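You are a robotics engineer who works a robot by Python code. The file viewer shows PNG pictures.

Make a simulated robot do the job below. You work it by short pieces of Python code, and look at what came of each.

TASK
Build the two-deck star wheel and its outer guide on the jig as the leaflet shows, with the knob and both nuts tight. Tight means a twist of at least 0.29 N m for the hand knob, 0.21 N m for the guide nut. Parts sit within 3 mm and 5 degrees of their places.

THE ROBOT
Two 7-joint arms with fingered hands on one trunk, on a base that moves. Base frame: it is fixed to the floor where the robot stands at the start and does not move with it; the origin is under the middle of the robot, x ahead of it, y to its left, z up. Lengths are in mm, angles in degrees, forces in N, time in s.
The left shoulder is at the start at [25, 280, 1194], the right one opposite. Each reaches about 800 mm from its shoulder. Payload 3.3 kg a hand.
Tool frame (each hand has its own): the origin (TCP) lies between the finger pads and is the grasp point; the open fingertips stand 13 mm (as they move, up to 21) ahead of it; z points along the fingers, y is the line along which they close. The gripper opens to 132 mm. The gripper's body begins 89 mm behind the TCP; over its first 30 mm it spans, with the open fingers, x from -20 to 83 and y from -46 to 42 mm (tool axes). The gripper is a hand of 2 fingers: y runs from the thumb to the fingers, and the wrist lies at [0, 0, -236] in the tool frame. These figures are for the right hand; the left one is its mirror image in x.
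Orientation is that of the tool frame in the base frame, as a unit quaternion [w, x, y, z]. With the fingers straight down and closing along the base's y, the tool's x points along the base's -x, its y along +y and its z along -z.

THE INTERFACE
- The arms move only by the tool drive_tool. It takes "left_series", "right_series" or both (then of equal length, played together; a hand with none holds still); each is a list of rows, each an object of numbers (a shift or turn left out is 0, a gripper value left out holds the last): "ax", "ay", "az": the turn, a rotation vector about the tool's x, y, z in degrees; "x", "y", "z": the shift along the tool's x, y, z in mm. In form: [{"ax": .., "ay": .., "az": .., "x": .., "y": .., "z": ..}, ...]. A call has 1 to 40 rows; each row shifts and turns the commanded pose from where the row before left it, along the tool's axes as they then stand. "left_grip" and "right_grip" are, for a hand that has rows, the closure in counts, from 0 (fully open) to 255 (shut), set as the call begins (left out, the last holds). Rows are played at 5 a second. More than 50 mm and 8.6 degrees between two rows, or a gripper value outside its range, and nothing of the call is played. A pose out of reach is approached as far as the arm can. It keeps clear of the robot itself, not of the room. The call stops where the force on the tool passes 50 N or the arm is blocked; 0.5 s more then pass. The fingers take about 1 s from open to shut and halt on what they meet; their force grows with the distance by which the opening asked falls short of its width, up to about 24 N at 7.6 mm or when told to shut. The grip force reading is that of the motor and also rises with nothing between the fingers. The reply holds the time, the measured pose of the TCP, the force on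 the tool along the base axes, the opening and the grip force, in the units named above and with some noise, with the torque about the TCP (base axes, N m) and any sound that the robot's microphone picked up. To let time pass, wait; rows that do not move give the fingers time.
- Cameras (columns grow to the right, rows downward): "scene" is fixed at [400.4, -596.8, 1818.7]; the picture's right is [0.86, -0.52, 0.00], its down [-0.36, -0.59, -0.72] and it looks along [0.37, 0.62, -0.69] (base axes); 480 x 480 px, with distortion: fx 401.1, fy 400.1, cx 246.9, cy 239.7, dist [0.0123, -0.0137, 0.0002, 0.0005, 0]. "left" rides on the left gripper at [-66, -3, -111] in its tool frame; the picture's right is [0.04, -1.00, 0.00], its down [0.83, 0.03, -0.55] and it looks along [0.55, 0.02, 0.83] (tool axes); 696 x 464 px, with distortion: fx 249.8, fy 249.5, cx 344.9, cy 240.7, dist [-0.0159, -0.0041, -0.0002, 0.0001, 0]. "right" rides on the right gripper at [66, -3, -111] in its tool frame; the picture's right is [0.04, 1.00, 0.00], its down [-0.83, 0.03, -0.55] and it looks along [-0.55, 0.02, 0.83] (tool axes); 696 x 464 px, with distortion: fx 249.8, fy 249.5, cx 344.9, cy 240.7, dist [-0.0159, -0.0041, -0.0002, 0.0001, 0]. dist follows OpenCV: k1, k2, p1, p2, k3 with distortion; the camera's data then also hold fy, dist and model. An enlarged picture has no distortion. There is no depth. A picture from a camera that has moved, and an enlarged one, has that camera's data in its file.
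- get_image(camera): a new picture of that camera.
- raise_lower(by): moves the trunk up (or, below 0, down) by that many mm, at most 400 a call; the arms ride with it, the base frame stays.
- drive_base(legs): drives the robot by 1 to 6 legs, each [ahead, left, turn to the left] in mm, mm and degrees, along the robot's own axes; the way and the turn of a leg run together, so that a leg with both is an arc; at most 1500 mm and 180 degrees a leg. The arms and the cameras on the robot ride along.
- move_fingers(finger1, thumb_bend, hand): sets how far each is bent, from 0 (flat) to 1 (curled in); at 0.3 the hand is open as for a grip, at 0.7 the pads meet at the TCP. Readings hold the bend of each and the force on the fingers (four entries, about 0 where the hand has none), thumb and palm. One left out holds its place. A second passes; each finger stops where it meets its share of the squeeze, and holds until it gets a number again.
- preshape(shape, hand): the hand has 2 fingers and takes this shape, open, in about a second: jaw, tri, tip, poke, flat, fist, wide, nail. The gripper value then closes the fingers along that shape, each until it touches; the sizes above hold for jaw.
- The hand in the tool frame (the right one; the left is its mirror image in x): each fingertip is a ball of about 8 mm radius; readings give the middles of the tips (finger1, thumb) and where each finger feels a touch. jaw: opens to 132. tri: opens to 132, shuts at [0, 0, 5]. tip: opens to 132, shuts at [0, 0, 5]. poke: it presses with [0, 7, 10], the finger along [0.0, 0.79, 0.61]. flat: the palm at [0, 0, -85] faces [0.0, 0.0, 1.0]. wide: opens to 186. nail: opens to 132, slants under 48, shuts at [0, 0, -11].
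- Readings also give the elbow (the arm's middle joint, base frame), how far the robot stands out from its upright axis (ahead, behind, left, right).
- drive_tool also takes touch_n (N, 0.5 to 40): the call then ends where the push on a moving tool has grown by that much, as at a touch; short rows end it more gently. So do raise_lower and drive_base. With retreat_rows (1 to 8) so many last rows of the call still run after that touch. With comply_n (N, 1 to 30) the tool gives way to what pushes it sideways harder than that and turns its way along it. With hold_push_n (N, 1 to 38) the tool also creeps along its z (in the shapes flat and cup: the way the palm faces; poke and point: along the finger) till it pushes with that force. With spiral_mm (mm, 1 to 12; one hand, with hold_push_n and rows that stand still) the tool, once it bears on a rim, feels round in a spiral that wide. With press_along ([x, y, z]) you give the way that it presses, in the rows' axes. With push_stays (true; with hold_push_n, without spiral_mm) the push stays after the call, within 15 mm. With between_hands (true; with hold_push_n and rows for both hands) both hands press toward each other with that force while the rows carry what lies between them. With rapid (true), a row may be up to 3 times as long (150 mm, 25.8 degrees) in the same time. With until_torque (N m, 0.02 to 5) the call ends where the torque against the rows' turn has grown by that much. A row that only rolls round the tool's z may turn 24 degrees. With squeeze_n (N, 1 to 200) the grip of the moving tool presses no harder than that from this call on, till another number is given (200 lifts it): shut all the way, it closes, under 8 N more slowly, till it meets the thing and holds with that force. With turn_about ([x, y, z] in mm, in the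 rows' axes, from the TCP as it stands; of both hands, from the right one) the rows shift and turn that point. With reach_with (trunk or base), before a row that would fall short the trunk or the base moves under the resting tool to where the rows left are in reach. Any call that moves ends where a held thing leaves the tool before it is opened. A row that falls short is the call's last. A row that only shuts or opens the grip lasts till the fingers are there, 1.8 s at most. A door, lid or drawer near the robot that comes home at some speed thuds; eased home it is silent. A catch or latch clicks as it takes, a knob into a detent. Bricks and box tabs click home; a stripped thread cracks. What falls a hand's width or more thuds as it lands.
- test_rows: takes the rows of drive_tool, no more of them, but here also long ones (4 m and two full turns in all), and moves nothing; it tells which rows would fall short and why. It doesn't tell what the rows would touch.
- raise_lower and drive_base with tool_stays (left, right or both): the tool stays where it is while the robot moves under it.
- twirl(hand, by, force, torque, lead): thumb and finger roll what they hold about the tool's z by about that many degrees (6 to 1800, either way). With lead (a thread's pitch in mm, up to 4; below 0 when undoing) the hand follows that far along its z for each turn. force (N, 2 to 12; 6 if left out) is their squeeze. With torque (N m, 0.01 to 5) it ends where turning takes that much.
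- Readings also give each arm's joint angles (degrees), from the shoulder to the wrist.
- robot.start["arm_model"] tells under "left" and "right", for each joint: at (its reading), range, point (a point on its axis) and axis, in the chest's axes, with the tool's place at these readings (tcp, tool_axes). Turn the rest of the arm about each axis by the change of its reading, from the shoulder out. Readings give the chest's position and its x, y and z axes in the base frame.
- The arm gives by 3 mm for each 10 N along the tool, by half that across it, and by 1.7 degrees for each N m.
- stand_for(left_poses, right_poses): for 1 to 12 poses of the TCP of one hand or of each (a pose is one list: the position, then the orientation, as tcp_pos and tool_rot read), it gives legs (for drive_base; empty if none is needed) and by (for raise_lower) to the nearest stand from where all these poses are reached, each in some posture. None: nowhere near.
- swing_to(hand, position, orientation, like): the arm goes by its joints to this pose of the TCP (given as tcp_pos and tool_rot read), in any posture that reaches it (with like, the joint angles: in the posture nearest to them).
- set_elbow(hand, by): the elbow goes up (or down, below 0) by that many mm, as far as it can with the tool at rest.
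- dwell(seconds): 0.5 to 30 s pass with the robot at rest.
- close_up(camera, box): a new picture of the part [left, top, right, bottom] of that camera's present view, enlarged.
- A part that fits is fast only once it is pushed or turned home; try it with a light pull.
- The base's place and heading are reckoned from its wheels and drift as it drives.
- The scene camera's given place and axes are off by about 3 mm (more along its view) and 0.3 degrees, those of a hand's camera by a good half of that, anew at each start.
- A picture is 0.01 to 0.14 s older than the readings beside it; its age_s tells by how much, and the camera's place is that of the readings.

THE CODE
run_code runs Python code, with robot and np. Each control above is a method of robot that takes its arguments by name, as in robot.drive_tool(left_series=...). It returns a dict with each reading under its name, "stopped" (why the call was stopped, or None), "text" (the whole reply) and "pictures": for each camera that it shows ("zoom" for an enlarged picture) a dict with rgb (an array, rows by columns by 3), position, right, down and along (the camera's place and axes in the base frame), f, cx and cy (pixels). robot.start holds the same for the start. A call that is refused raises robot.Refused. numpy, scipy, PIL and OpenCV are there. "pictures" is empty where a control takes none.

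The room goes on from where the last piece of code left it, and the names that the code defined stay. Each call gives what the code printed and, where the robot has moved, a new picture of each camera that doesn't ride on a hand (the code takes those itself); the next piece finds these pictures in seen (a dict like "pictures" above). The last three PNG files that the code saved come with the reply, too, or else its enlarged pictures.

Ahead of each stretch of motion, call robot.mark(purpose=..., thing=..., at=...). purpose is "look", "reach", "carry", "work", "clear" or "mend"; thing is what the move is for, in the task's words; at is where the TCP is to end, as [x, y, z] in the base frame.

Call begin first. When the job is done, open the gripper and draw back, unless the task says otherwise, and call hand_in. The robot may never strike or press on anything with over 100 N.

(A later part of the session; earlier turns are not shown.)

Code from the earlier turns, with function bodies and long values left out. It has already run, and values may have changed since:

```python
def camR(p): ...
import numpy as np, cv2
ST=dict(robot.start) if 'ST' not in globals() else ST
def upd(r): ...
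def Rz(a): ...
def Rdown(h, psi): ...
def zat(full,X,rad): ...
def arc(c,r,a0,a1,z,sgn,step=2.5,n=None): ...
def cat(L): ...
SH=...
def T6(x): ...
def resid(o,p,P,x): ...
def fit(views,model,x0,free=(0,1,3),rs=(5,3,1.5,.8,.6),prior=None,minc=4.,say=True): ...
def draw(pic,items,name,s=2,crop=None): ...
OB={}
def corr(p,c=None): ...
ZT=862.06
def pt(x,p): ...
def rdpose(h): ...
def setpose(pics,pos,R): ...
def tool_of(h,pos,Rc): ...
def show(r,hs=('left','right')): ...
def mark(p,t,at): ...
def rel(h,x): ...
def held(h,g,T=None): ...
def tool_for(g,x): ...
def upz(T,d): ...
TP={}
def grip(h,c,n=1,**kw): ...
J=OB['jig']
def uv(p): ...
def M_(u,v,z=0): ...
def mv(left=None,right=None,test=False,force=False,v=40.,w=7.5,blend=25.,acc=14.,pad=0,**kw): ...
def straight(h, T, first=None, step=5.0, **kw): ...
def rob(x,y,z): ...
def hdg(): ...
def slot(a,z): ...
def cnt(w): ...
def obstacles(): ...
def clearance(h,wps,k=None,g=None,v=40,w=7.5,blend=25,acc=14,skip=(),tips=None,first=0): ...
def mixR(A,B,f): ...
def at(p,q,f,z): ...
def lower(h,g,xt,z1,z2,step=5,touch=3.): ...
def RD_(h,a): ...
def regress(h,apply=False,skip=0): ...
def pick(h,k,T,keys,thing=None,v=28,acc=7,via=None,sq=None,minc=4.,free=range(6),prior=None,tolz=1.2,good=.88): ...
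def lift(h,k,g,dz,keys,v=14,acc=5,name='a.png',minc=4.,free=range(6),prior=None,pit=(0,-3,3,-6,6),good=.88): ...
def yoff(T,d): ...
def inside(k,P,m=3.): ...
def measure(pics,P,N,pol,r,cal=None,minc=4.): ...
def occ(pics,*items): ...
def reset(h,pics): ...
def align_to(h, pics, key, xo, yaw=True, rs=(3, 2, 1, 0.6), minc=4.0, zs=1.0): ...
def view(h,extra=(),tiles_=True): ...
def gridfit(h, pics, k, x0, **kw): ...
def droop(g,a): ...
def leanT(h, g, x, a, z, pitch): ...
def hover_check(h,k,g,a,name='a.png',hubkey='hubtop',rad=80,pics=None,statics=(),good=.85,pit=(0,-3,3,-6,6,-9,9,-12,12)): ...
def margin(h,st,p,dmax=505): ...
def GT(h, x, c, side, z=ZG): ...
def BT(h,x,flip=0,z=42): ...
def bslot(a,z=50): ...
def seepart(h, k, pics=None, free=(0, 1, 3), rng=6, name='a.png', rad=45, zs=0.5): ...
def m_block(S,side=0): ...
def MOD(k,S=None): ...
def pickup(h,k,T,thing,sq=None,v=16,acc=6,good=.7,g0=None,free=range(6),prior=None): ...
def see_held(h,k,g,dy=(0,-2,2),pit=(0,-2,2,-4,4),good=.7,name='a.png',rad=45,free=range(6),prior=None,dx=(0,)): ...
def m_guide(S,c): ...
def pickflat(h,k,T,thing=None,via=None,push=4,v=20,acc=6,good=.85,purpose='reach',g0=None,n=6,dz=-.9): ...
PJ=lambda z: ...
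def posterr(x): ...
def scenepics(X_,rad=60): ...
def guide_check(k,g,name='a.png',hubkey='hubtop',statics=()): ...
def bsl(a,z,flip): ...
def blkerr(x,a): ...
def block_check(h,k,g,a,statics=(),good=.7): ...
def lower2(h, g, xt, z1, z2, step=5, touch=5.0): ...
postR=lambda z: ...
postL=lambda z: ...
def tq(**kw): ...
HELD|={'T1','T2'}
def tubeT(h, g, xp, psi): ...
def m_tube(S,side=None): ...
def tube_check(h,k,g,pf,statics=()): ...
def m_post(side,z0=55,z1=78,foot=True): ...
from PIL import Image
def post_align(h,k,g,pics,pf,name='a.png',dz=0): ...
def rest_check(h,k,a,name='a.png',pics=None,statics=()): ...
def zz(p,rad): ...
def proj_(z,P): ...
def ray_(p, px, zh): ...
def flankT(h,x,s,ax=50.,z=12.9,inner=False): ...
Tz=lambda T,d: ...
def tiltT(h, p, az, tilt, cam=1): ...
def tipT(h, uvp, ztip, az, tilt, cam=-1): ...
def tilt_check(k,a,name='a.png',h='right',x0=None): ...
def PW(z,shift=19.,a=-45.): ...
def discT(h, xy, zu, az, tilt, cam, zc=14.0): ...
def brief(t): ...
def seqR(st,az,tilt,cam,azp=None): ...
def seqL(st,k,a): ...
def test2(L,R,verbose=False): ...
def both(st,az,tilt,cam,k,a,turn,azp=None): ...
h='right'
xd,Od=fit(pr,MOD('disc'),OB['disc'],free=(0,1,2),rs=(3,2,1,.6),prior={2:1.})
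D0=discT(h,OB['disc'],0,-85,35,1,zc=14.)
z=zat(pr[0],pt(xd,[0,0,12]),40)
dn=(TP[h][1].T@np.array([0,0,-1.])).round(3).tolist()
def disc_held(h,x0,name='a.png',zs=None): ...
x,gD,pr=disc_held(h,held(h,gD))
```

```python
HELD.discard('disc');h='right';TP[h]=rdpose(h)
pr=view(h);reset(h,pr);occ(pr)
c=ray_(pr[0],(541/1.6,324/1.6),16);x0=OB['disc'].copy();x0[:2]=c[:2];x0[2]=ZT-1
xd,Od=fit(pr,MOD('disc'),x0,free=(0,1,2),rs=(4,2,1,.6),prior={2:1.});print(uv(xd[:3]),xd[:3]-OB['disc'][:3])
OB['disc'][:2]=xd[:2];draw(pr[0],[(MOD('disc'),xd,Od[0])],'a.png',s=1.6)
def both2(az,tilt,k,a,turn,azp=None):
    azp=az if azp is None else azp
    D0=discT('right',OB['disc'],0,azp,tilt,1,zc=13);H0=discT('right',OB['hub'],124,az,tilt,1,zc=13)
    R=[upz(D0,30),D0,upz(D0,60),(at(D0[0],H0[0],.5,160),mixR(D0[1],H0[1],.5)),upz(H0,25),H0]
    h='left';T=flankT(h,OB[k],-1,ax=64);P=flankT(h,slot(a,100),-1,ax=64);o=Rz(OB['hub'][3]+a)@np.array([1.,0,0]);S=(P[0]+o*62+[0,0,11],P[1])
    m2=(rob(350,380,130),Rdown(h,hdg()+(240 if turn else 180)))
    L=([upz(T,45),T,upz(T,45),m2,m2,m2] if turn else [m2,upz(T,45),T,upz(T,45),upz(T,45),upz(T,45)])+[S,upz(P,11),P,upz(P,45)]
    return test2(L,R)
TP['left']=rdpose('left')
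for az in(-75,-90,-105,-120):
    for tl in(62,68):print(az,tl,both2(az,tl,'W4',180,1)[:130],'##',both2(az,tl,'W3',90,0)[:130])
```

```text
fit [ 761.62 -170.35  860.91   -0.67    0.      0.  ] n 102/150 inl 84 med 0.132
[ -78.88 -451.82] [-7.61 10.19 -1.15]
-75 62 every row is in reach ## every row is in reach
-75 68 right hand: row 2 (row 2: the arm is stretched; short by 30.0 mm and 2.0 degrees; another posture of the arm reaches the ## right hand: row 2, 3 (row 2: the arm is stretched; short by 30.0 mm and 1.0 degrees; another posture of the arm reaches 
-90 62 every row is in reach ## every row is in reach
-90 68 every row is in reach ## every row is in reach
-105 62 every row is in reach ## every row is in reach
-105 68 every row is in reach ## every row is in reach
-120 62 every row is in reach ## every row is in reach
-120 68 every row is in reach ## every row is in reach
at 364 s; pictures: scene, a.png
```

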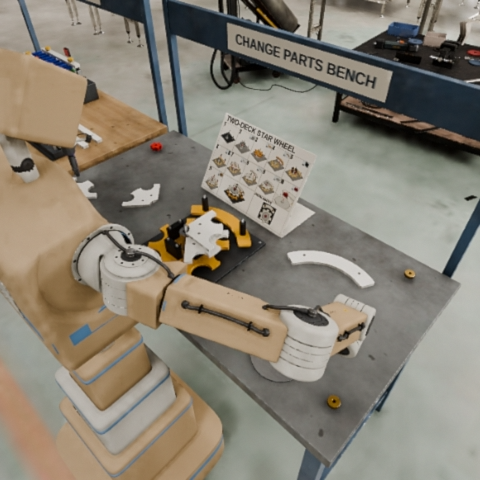

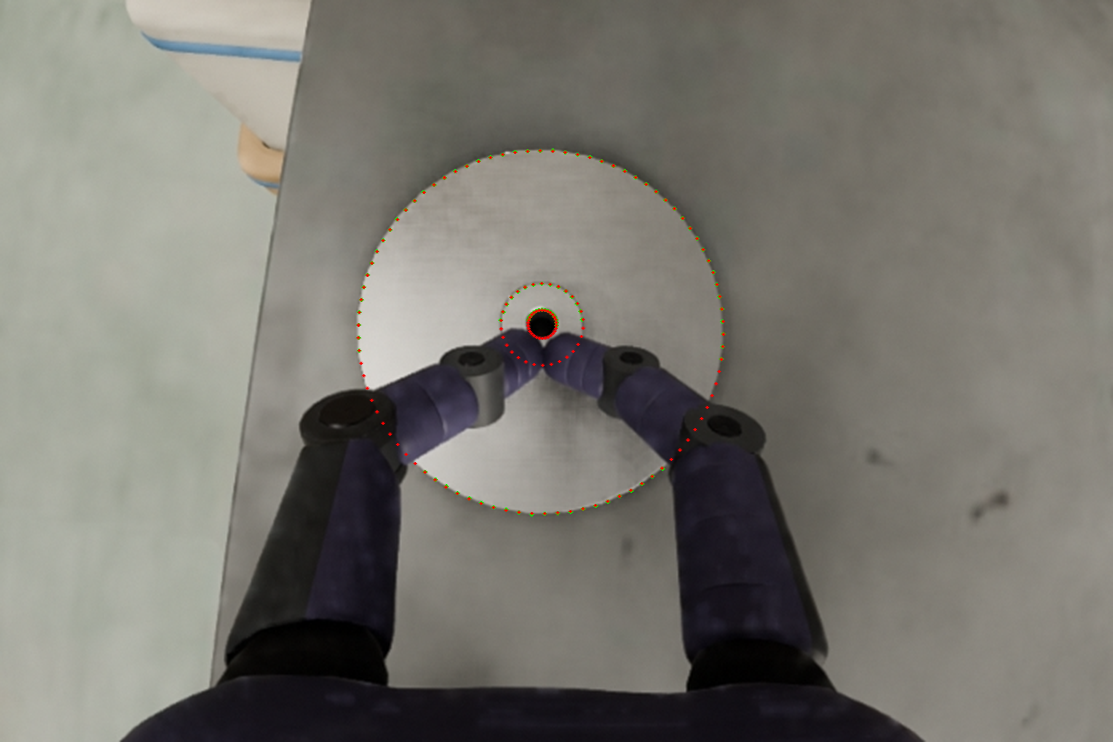

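```python
azD,tlD=-100,66
fw=Rz(J[3]+azD+180)@np.array([1.,0,0])
D0=discT(h,OB['disc'][:3]+fw*1.5,0,azD,tlD,1,zc=12.)
mark('mend','disc',D0[0])
r=mv(right=[upz(D0,19)],v=22,w=7,acc=7,right_grip=cnt(50))
pr=view(h);reset(h,pr);occ(pr)
xd,Od=fit(pr,MOD('disc'),OB['disc'],free=(0,1,2),rs=(4,3,2,1,.6),prior={2:1.5});print(xd-OB['disc'])
draw(pr[0],[(MOD('disc'),xd,Od[0])],'a.png',s=2)
print([(TP[h][0]+TP[h][1]@np.array(t)-xd[:3]).round(1) for t in ST['right_fingertips']])
z=zat(pr[0],pt(xd,[0,0,12]),35);setpose([z],pr[0]['position'],camR(pr[0]));draw(z,[(MOD('disc'),xd)],'b.png',s=1.6)
```

```text
9 rows t 366.3 stopped: None
right [ 762.59 -173.05  893.6 ] psi 95.7 F [-0.7, -0.2, 0.1] T [0.01, 0.0, -0.01] w 49.3 gf 0.0 tips [[0.0, 32.6, 5.2], [-0.1, -34.3, 4.4]] ff [0.0, 0.0] q [42, 66, -92, 54, -24, 76, 107]
  > right joints allow a turn about the tool's z of: [110.0, -360.0]
  > stops so far: 1, the hardest at 53 N
fit [ 761.51 -170.22  859.81   -0.67    0.      0.  ] n 108/150 inl 94 med 0.106
[-0.12  0.13 -2.25  0.    0.    0.  ]
[array([32.8,  4.8, 31.6]), array([-33.8,  -2.2,  31.6])]
at 366 s; pictures: scene, a.png, b.png
```

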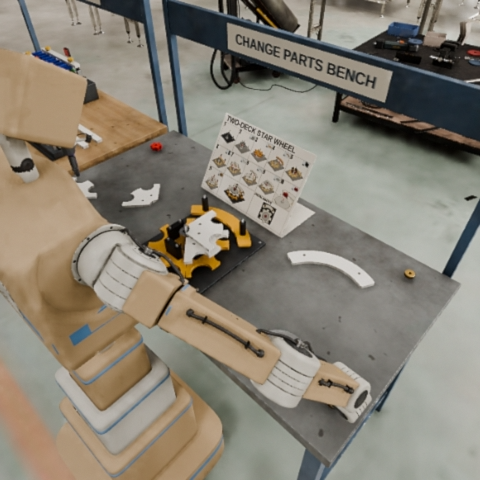

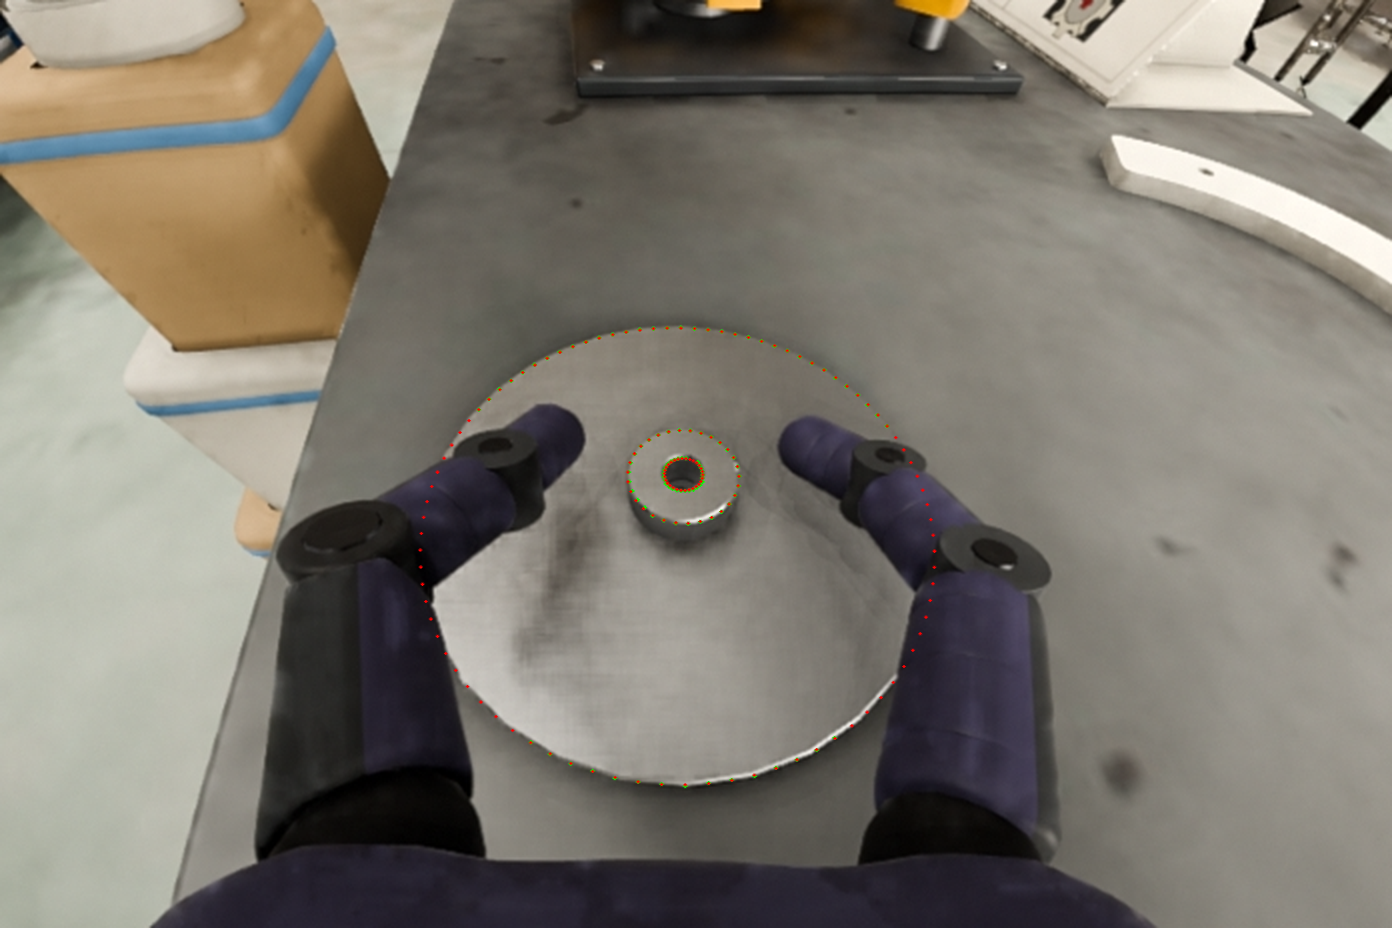

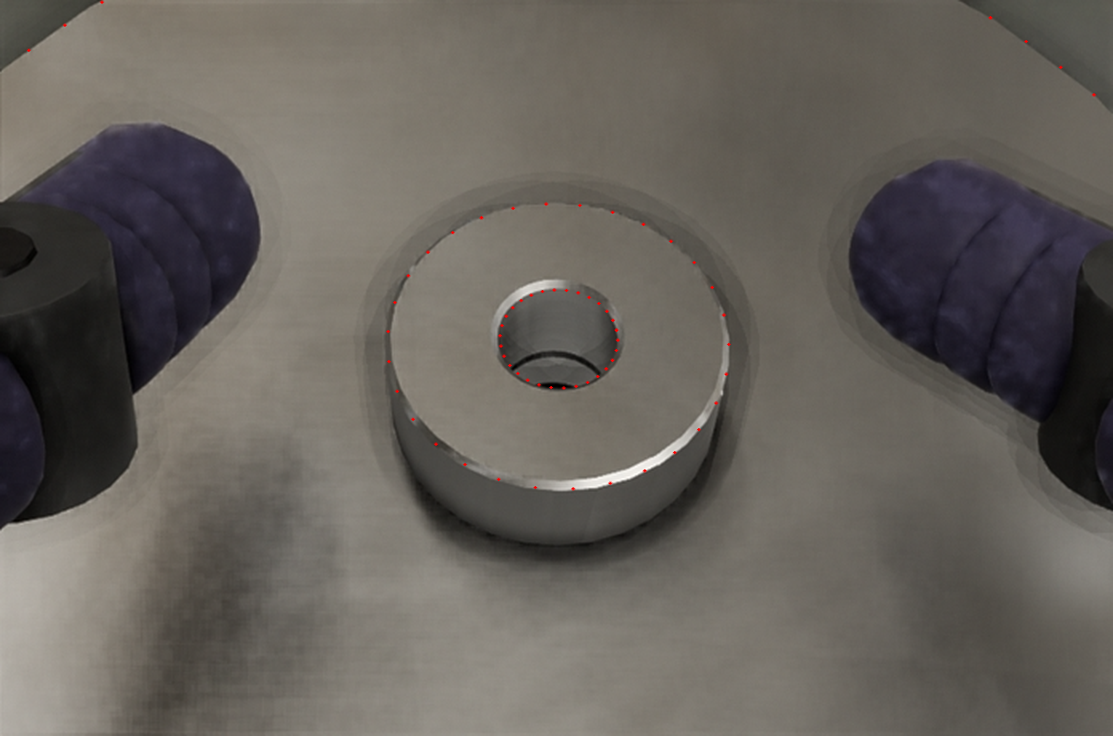

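```python
r=straight(h,upz(TP[h],-21.5),step=3.6,touch_n=3.)
xd0=xd.copy();print([(TP[h][0]+TP[h][1]@np.array(t)-xd[:3]).round(1) for t in ST['right_fingertips']])
dn=(TP[h][1].T@np.array([0,0,-1.])).round(3).tolist()
r=grip(h,255,n=6,hold_push_n=4,press_along=dn)
if ST[h+'_grip_force']<21:r=grip(h,255)
x,gD,pr=disc_held(h,xd,name='a.png')
```

```text
t 368.2 stopped: stopped in row 6 (right hand): the force on the tool changed by as much as was asked; the commanded pose now lies on the row's line, as far along as the tool got
right [ 760.59 -172.91  876.4 ] psi 95.7 F [-0.5, 0.0, 2.2] T [0.02, 0.05, -0.02] w 49.7 gf 0.1 tips [[0.0, 32.6, 5.2], [-0.1, -34.3, 4.4]] ff [0.0, 1.2] q [40, 62, -93, 48, -22, 78, 106]
  > right_touch: [-, [-5.1, -36.9, 14.3]]
  > right joints allow a turn about the tool's z of: [100.0, -350.0]
  > stops so far: 1, the hardest at 53 N
  > stopped in row 6 (right hand): the force on the tool changed by as much as was asked; the commanded pose now lies on the row's line, as far along as the tool got
[array([31.1,  5.2, 14.5]), array([-35.4,  -2. ,  14.7])]
t 371.0 stopped: None
right [ 760.69 -172.61  876.2 ] psi 95.5 F [-0.3, -0.2, 4.5] T [0.03, 0.08, -0.04] w 25.2 gf 24.2 tips [[0.1, 21.7, 5.2], [0.1, -19.1, 4.4]] ff [22.1, 25.5] q [40, 62, -93, 47, -22, 78, 106]
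  > left_mean force: [-0.18, 0.0, 0.03]
  > right_mean force: [-0.78, 0.58, 3.96]
  > right_touch: [[-0.1, 16.2, 5.4], [-1.2, -14.3, 5.8]]
  > right joints allow a turn about the tool's z of: [100.0, -350.0]
  > stops so far: 1, the hardest at 53 N
disc [ 760.9  -170.66  860.72   -0.67    0.12    0.19] inl 88 under -1.3 tips [array([20.9,  4.9, 14. ]), array([-19.6,  -0.1,  14.2])]
at 371 s; pictures: scene, a.png
```

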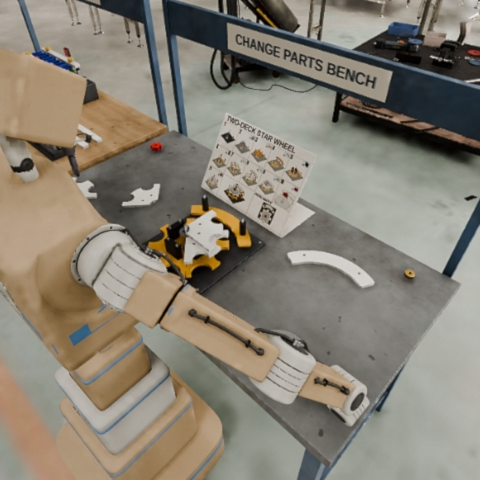

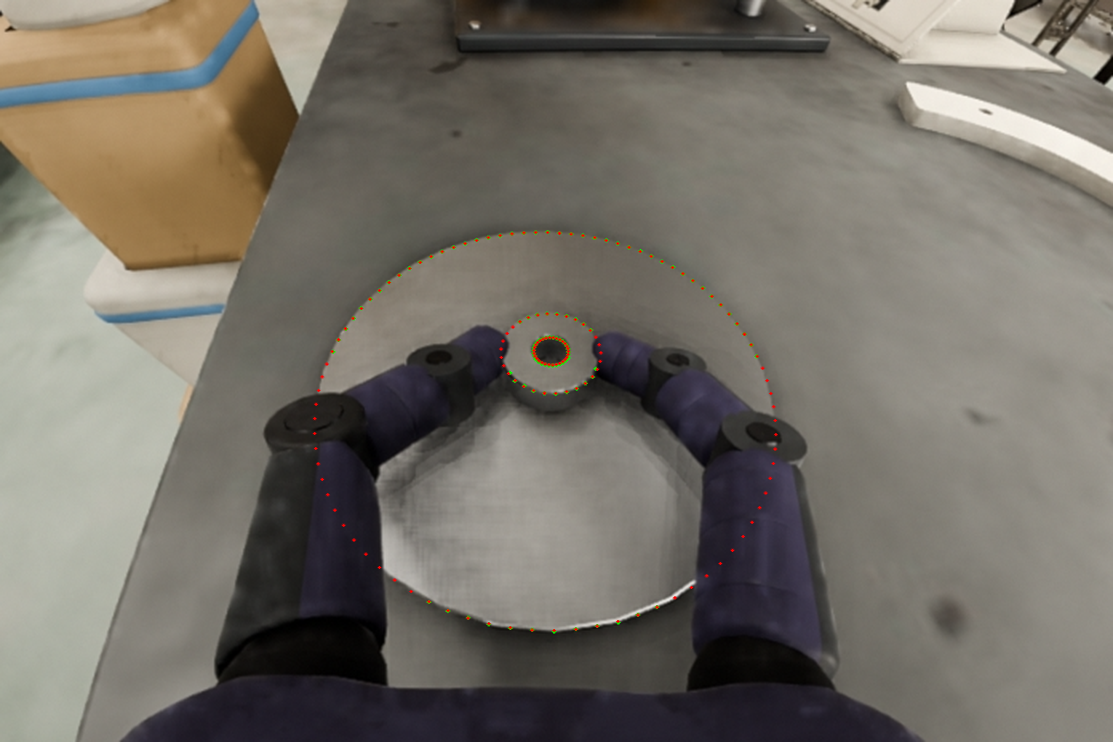

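```python
HELD.add('disc');g0_=gD
mark('carry','disc',discT(h,OB['hub'],124,azD,tlD,1,zc=14)[0])
r=straight(h,upz(TP[h],9),step=3.)
x,gD,pr=disc_held(h,held(h,gD),name=None);print(gD[1]-g0_[1])
for i in range(2):
    r=upd(robot.dwell(seconds=1.5));show(r,(h,))
    x,gD,pr=disc_held(h,held(h,gD));print(gD[1]-g0_[1])
```

```text
t 372.1 stopped: None
right [ 762.88 -173.65  884.5 ] psi 95.8 F [1.1, -0.1, -2.1] T [-0.02, 0.0, 0.01] w 25.9 gf 23.7 tips [[0.1, 21.7, 5.2], [0.1, -19.1, 4.4]] ff [23.0, 22.9] q [41, 64, -92, 51, -24, 76, 106]
  > right_touch: [[0.0, 17.1, 5.8], [-0.4, -13.8, 3.2]]
  > right joints allow a turn about the tool's z of: [100.0, -350.0]
  > stops so far: 1, the hardest at 53 N
disc [ 762.71 -171.36  868.53   -0.67    0.54    0.62] inl 93 under 6.5 tips [array([20.7,  5.1, 14.5]), array([-19.8,   0.1,  14.4])]
[-0.37  0.05  0.15]
t 373.6 stopped: None
right [ 760.59 -172.71  883.6 ] psi 95.8 F [0.3, -0.4, -2.4] T [0.0, 0.04, -0.01] w 25.9 gf 23.8 tips [[0.1, 21.7, 5.2], [0.1, -19.1, 4.4]] ff [23.2, 23.1] q [41, 64, -92, 51, -24, 76, 106]
  > left_mean force: [-0.13, -0.07, 0.09]
  > right_mean force: [0.18, 0.03, -3.06]
  > right_touch: [[0.2, 16.9, 4.6], [-0.1, -13.8, 3.9]]
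  > stops so far: 1, the hardest at 53 N
disc [ 761.35 -170.63  867.93   -0.67    0.56    0.37] inl 91 under 5.9 tips [array([20.7,  5.1, 14.5]), array([-19.8,   0. ,  14.4])]
[-0.38  0.09  0.09]
t 375.1 stopped: None
right [ 760.59 -172.81  883.6 ] psi 95.8 F [0.1, -0.2, -3.6] T [-0.01, -0.01, -0.01] w 25.9 gf 24.0 tips [[0.1, 21.7, 5.2], [0.1, -19.1, 4.4]] ff [23.1, 23.1] q [41, 64, -92, 51, -24, 76, 106]
  > left_mean force: [0.31, 0.04, -0.17]
  > right_mean force: [-0.13, 0.02, -3.06]
  > right_touch: [[0.2, 16.5, 4.6], [-0.3, -13.5, 4.4]]
  > stops so far: 1, the hardest at 53 N
disc [ 761.35 -170.69  867.92   -0.67    0.55    0.36] inl 90 under 5.9 tips [array([20.7,  5.1, 14.5]), array([-19.8,   0. ,  14.4])]
[-0.39  0.09  0.09]
at 375 s; pictures: scene, a.png
```

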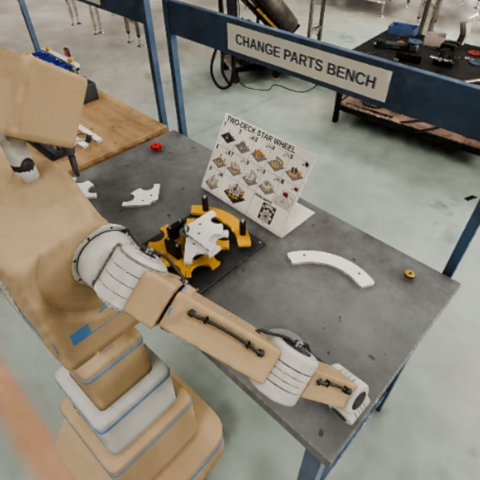

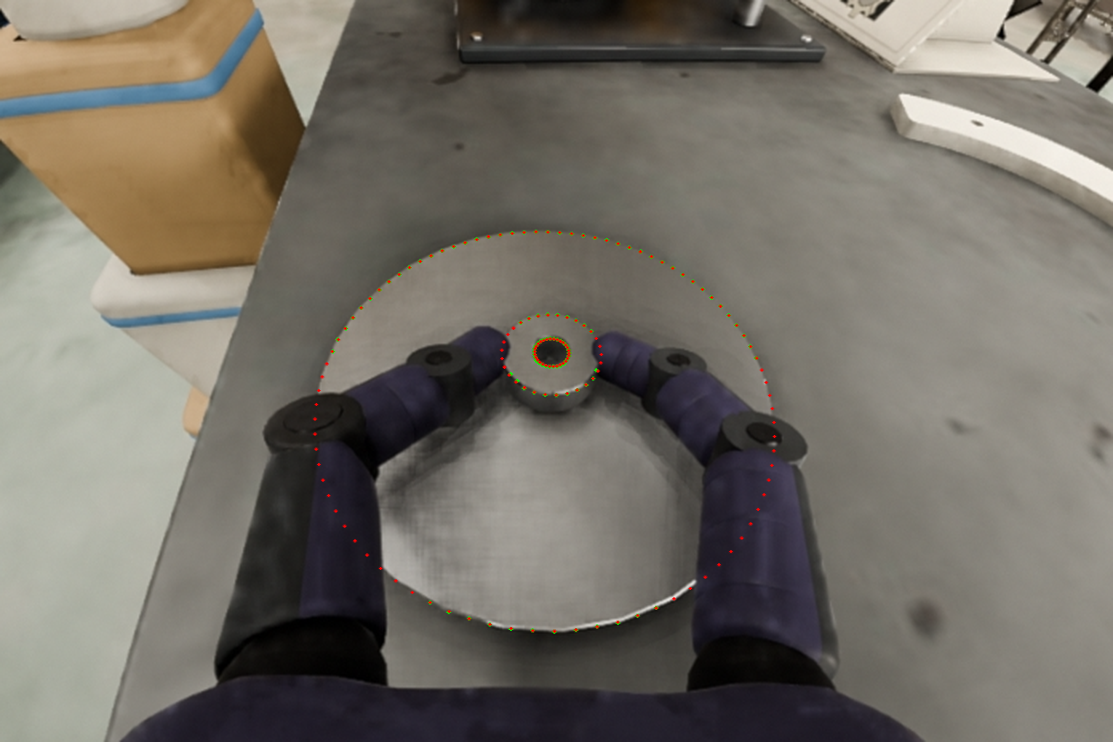

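```python
def discAt(h,g,xy,z):
    x=held(h,g);xt=np.array([xy[0],xy[1],ZT+z,x[3],0,0.]);return tool_for(g,xt)
R0_=TP[h][1];sh=lambda p,z:(TP[h][0]+np.r_[M_(p[0],p[1])[:2]-held(h,gD)[:2],ZT+z-held(h,gD)[2]],R0_)
r=mv(right=[sh((-70,-400),26),sh((-35,-255),45)],v=22,acc=4)
x,gD,pr=disc_held(h,held(h,gD));print(gD[1]-g0_[1])
sp=scenepics([pt(OB['N1'],[0,0,8])],40);draw(sp[0],[(MOD('N1'),OB['N1'])],'b.png',s=1)
```

```text
15 rows t 378.5 stopped: None
right [752.13  31.47 923.9 ] psi 95.8 F [-0.6, -0.1, -1.9] T [-0.01, -0.01, -0.02] w 26.4 gf 23.7 tips [[0.1, 21.7, 5.2], [0.1, -19.1, 4.4]] ff [23.0, 23.1] q [36, 62, -74, 92, -22, 34, 124]
  > right_touch: [[-0.3, 17.1, 4.9], [-0.1, -13.8, 3.4]]
  > right joints allow a turn about the tool's z of: [50.0, -320.0]
  > stops so far: 1, the hardest at 53 N
disc [751.56  33.67 907.39  -0.67   0.54   1.06] inl 93 under 45.3 tips [array([21. ,  5.2, 14.7]), array([-19.5,   0.2,  14.6])]
[-0.53 -0.23  0.24]
at 378 s; pictures: scene, a.png, b.png
```

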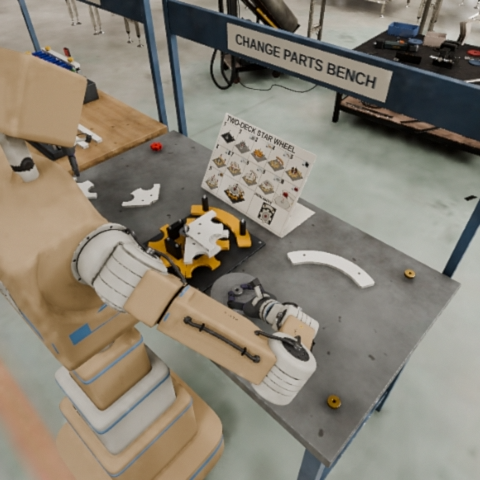

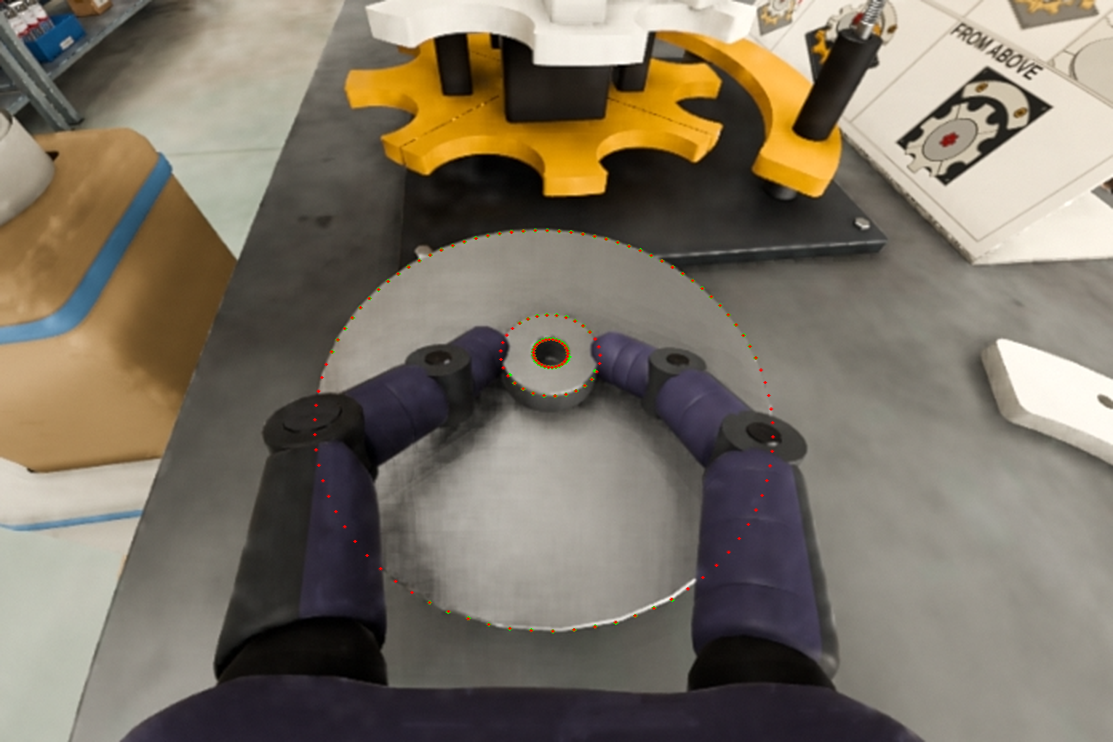

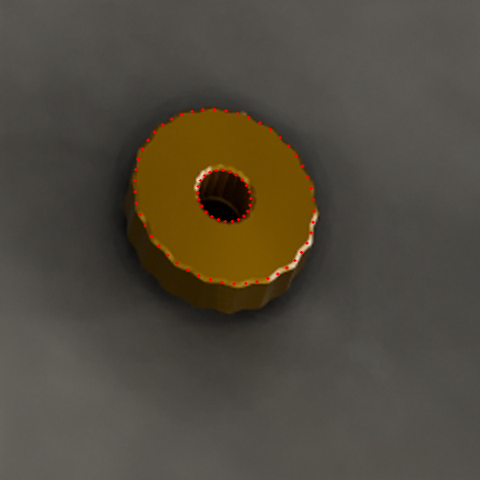

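```python
Th=discAt(h,gD,OB['hub'],145)
wp=[sh((-30,-240),120),sh((-18,-150),150),upz(Th,4),Th]
print(clearance(h,wp[:-1],'disc',gD,first=1))
r=mv(right=wp,v=24,acc=4.5)
x,gD,pr=disc_held(h,held(h,gD),name=None);print(gD[1]-g0_[1])
for k in('Y1','Y2','Y3','Y4'):print(k,OB[k])
draw(pr[0],[(MOD('disc'),x)]+[(MOD(k),OB[k]) for k in('Y1','Y2','Y3','Y4','GY','W1','W2','plate')],'a.png',s=2)
```

```text
clearance {'fingers': (22.7, 'stud', 55), 'part': (13.0, 'stud', 54)}
13.0
19 rows t 382.9 stopped: None
right [ 719.61  283.39 1022.9 ] psi 96.1 F [-0.4, -0.7, -3.4] T [0.01, 0.0, 0.0] w 26.4 gf 24.3 tips [[0.6, 21.1, 4.3], [0.1, -19.1, 4.4]] ff [22.9, 23.0] q [51, 31, -72, 104, -30, -6, 146]
  > right_touch: [[0.0, 16.9, 5.3], [0.1, -14.0, 3.8]]
  > right joints allow a turn about the tool's z of: [30.0, -340.0]
  > stops so far: 1, the hardest at 53 N
disc [ 719.94  284.83 1005.84   -0.67    0.15    0.03] inl 83 under 143.8 tips [array([20.5,  4.5, 15.7]), array([-19.5,   0.2,  14.8])]
[-0.72 -0.23  0.41]
Y1 [718.3  286.1  902.06 105.47   0.     0.  ]
Y2 [718.3  286.1  902.06  15.47   0.     0.  ]
Y3 [718.3  286.1  902.06 -74.53   0.     0.  ]
Y4 [718.3  286.1  902.06 195.47   0.     0.  ]
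at 383 s; pictures: scene, a.png
```

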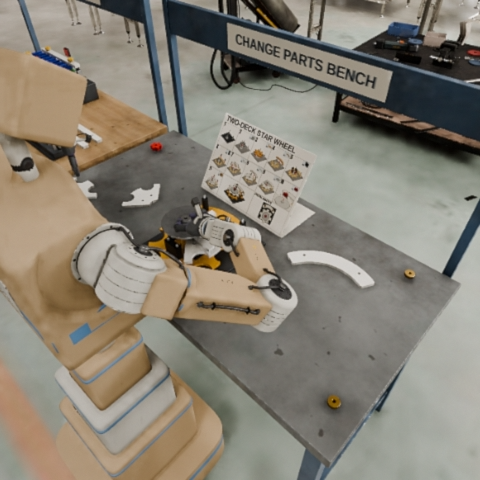

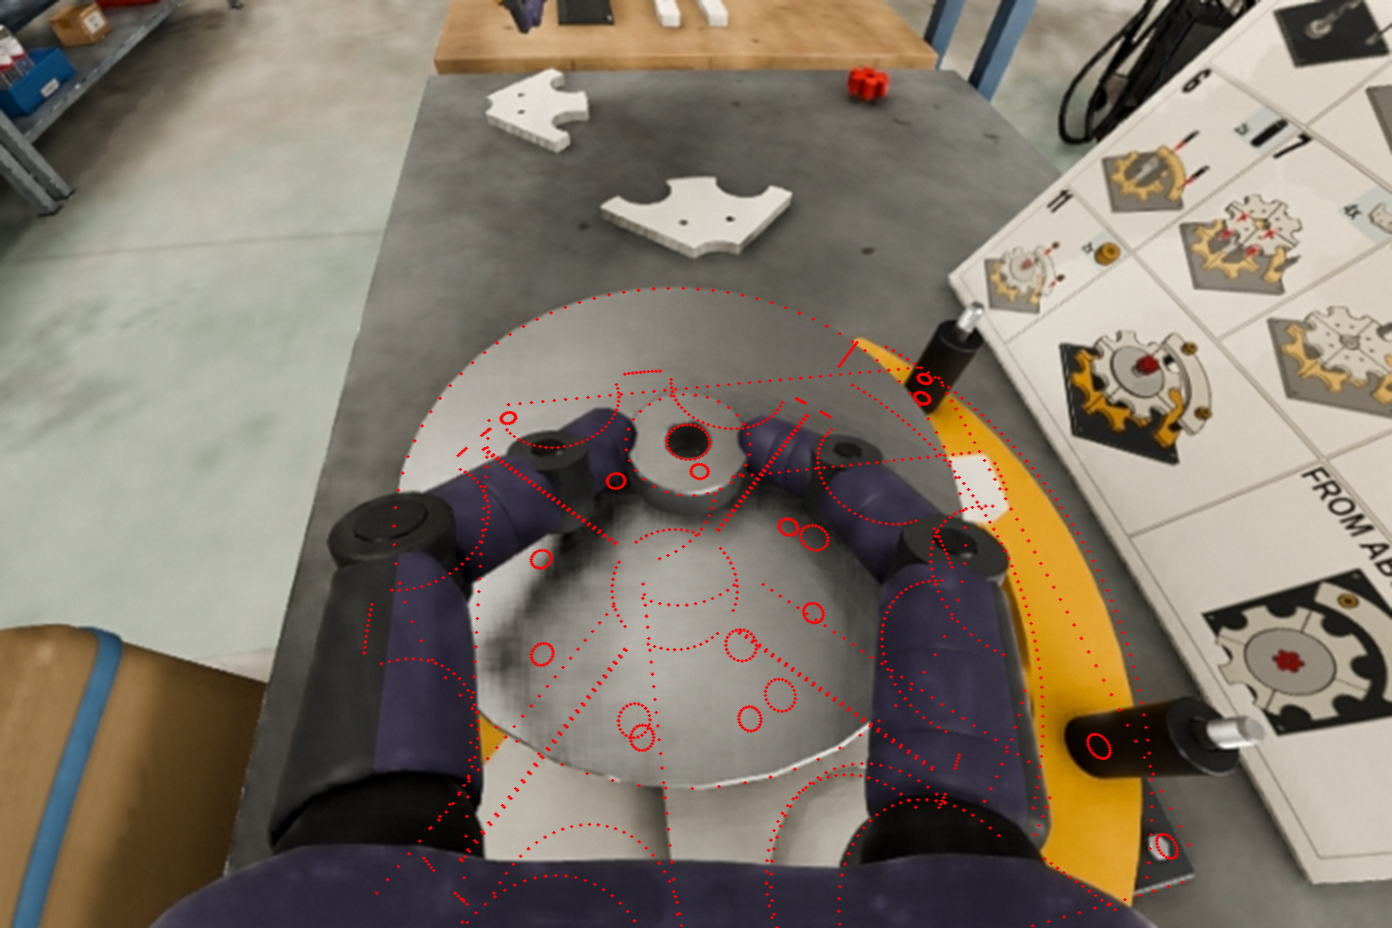

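```python
occ(pr,('disc',x),('T1',OB['T1']),('T2',OB['T2']))
_MODp=MOD
def MOD(k,S=None):
    if k=='ptips':return cat([(*arc((157.7,s*91),SH['ptr'],0,360,SH['ptz'],1,n=24),0) for s in(1,-1)])
    return _MODp(k,S)
OB['ptips']=OB['posts'].copy()
p_keep=(pr[0]['position'].copy(),camR(pr[0]))
for keys in(['ptips'],['GY'],['W1'],['W3','W4']):
    for k in keys:
        xx,OO=fit(pr,MOD(k),OB[k],free=(0,1),rs=(4,2.5,1.5,.8,.6));print(k,xx[:2]-OB[k][:2])
sp=scenepics([pt(x,[0,0,-30])],130);M=MOD('disc');xs_,Os=fit(sp,M,x,free=(0,1),rs=(3,2,1,.6),minc=2.);print('scene disc - stud',xs_[:2]-OB['hub'][:2],'hand',x[:2]-OB['hub'][:2])
draw(sp[0],[(M,xs_,Os[0]),(MOD('Y4'),OB['Y4']),(MOD('Y1'),OB['Y1']),(MOD('ptips'),OB['ptips'])],'b.png',s=2.4)
zs_=[zat(pr[0],postR(112)[:3],20),zat(pr[0],postL(112)[:3],20)];ims=[]
for z in zs_:
    setpose([z],pr[0]['position'],camR(pr[0]));draw(z,[(MOD('ptips'),OB['ptips'])],'a.png',s=1);ims.append(np.array(Image.open('a.png').convert('RGB')))
Image.fromarray(np.hstack([i[:460] for i in ims])).save('a.png')
```

```text
fit [717.24 285.92 862.06  15.36   0.     0.  ] n 28/48 inl 11 med 0.366
ptips [-0.76 -0.13]
fit [714.08 284.56 902.06  15.36   0.     0.  ] n 19/204 inl 19 med 0.042
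GY [-3.92 -1.49]
fit [700.42 292.24 972.06 -30.49   0.     0.  ] n 11/196 inl 7 med 0.156
W1 [-1.17 -1.66]
fit [722.16 580.91 862.06 108.     0.     0.  ] n 196/196 inl 174 med 0.142
W3 [-2.31 -2.92]
fit [425.38 809.89 862.06  15.96   0.     0.  ] n 196/196 inl 172 med 0.084
W4 [-1.73 -3.01]
fit [ 722.22  287.24 1005.84   -0.67    0.15    0.03] n 113/150 inl 65 med 0.211
scene disc - stud [3.92 1.14] hand [ 1.64 -1.27]
at 383 s; pictures: b.png, a.png
```

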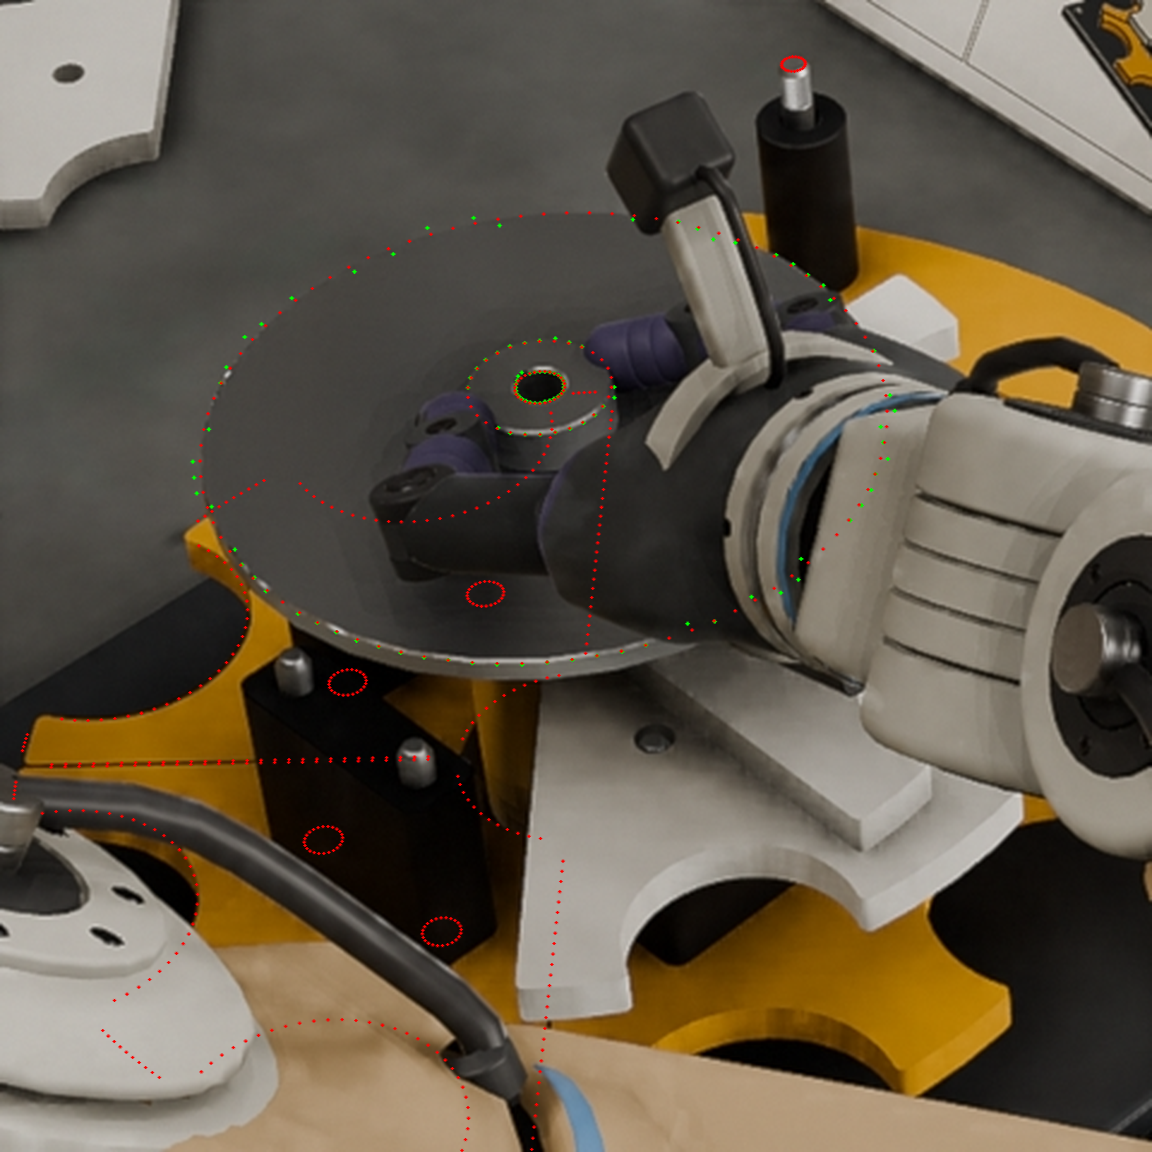

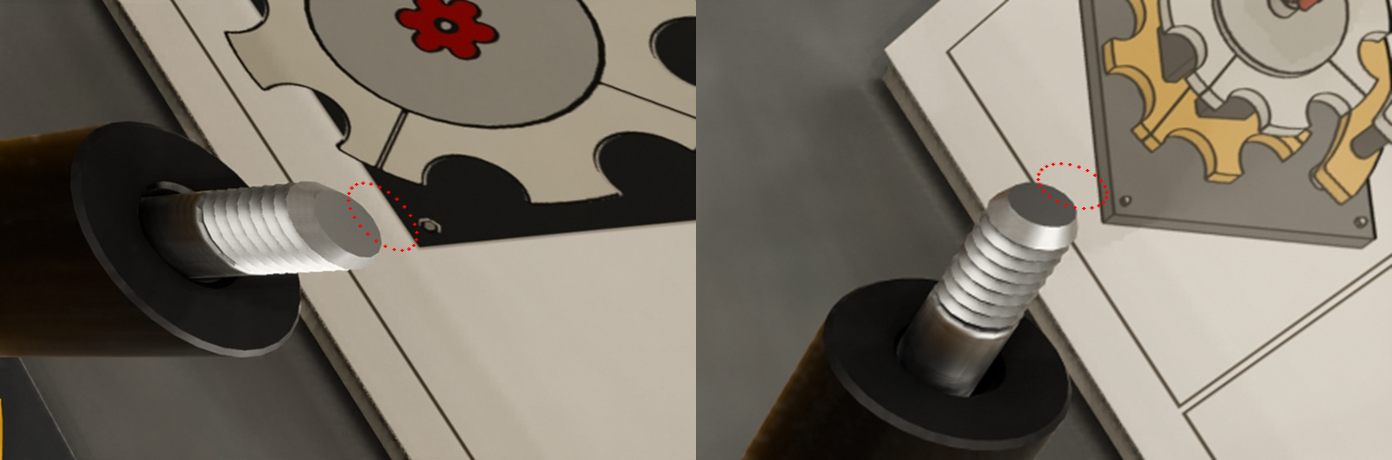

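```python
pp=list(pr)
for z in zs_:z['caps']=pr[0]['caps'];pp.append(z)
occ(pp)
for free in((0,1),(0,1,2)):
    xx,OO=fit(pp,MOD('ptips'),OB['ptips']+[-3.5,-1.5,0,0,0,0],free=free,rs=(1.5,1,.6,.4),minc=3.);print(xx-OB['ptips'])
ims=[]
for z in zs_:
    draw(z,[(MOD('ptips'),xx)],'a.png',s=1);ims.append(np.array(Image.open('a.png').convert('RGB')))
Image.fromarray(np.hstack([i[:460] for i in ims])).save('a.png')
for k in('GY','W1','W3','W4'):
    x2,OO=fit(pr,MOD(k),OB[k]+np.r_[(xx-OB['ptips'])[:3],0,0,0],free=(0,1),rs=(2,1.5,.8,.6),say=False);print(k,x2[:3]-OB[k][:3])
x3=x.copy();x3[:3]-=(xx-OB['ptips'])[:3];print('disc - stud',x3[:2]-OB['posts'][:2],x3[2]-ZT)
xs_,Os=fit(sp,M,x3,free=(0,1),rs=(2,1,.6),minc=2.);print('scene',xs_[:2]-OB['posts'][:2])
M2=cat([(*arc((157.7,91),SH['ptr'],0,360,SH['ptz'],1,n=24),0)]);xq,_=fit(sp,M2,OB['posts'],free=(0,1),rs=(1.5,1,.6));print('scene post',xq[:2]-OB['posts'][:2])
```

```text
fit [714.04 285.03 862.06  15.36   0.     0.  ] n 35/48 inl 29 med 0.083
[-3.96 -1.02  0.    0.    0.    0.  ]
fit [716.01 285.36 860.36  15.36   0.     0.  ] n 48/48 inl 46 med 0.040
[-1.99 -0.69 -1.7   0.    0.    0.  ]
GY [-2.79  0.22 -1.7 ]
W1 [ 0.16 -0.64 -1.7 ]
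W3 [-2.38 -0.15 -1.7 ]
W4 [-3.32  0.99 -1.7 ]
disc - stud [ 3.93 -0.53] 145.4734369213968
fit [ 721.58  285.43 1007.53   -0.67    0.15    0.03] n 114/150 inl 71 med 0.174
scene [ 3.58 -0.62]
fit [718.07 286.1  862.06  15.36   0.     0.  ] n 24/24 inl 16 med 0.150
scene post [0.07 0.05]
at 383 s; pictures: a.png
```

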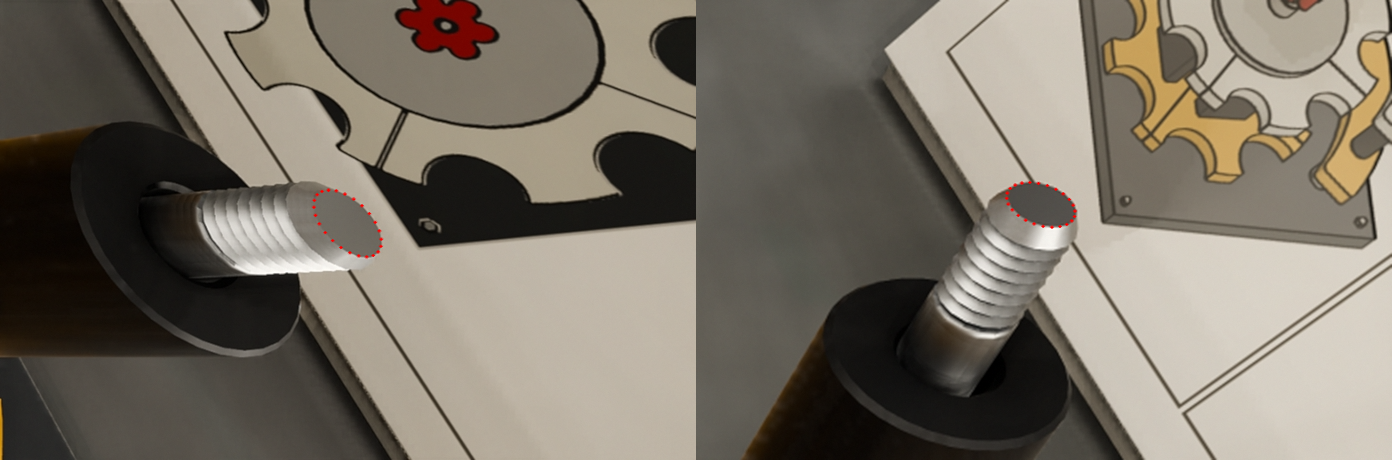

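```python
def ptip_align(h,pics,d0=(0,0,0),name=None):
    pp=list(pics);zs_=[zat(pics[0],postR(112)[:3],20),zat(pics[0],postL(112)[:3],20)]
    for z in zs_:setpose([z],pics[0]['position'],camR(pics[0]));z['caps']=pics[0]['caps'];pp.append(z)
    occ(pp);best=None;M=MOD('ptips')
    for d in[(0,0),(2,0),(-2,0),(0,2),(0,-2),(2,2),(-2,-2),(2,-2),(-2,2)]:
        xx,OO=fit(pp,M,OB['ptips']+np.r_[np.array(d0)+[d[0],d[1],0],0,0,0],free=(0,1,2),rs=(1.5,1,.6,.4),minc=3.,say=False);n=(np.abs(resid(OO[0],corr(pp[0]),M[0],xx))<.15).sum()
        if best is None or n>best[0]:best=(n,xx)
        if n>=42:break
    n,xx=best;d=(OB['ptips']-xx)[:3];print('post tips inl',n,'shift',d)
    TP[h]=(TP[h][0]+d,TP[h][1]);setpose(pics,pics[0]['position']+d,camR(pics[0]));return d
d=ptip_align(h,pr,(-2,-.7,-1.7));x=held(h,gD);print(x)
xt=np.array([OB['posts'][0],OB['posts'][1],ZT+139.5,x[3],0,0])
r=straight(h,tool_for(gD,xt),step=3.)
x,gD,pr=disc_held(h,held(h,gD),name=None);print(gD[1]-g0_[1])
d=ptip_align(h,pr,(-2,-.7,-1.7));x=held(h,gD);print('disc - stud',x[:2]-OB['posts'][:2],x[2]-ZT,x[4:])
sp=scenepics([pt(x,[0,0,-10])],100);xs_,Os=fit(sp,M,x,free=(0,1),rs=(2,1,.6),minc=2.);print('scene',xs_[:2]-OB['posts'][:2]);draw(sp[0],[(M,xs_,Os[0])],'a.png',s=1.5)
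```

```text
post tips inl 44 shift [1.99 0.69 1.7 ]
[ 721.93  285.52 1007.53   -0.67    0.15    0.03]
t 383.8 stopped: None
right [ 716.17  281.25 1016.8 ] psi 96.2 F [-1.0, 0.1, -3.3] T [0.03, 0.0, -0.05] w 26.4 gf 23.7 tips [[0.6, 21.1, 4.3], [0.1, -19.1, 4.4]] ff [23.0, 23.0] q [50, 31, -72, 104, -30, -6, 145]
  > right_touch: [[-1.0, 16.7, 4.8], [0.8, -14.2, 4.3]]
  > right joints allow a turn about the tool's z of: [30.0, -340.0]
  > stops so far: 1, the hardest at 53 N
disc [ 716.35  283.07 1000.16   -0.67    0.12   -0.15] inl 82 under 138.1 tips [array([20.4,  4.5, 15.7]), array([-19.5,   0.2,  14.8])]
[-0.7  -0.22  0.3 ]
post tips inl 33 shift [2.04 1.49 1.92]
disc - stud [ 0.39 -1.49] 140.01884340450135 [ 0.12 -0.15]
fit [ 718.25  285.07 1002.08   -0.67    0.12   -0.15] n 118/150 inl 67 med 0.181
scene [ 0.25 -0.98]
at 384 s; pictures: scene, a.png
```

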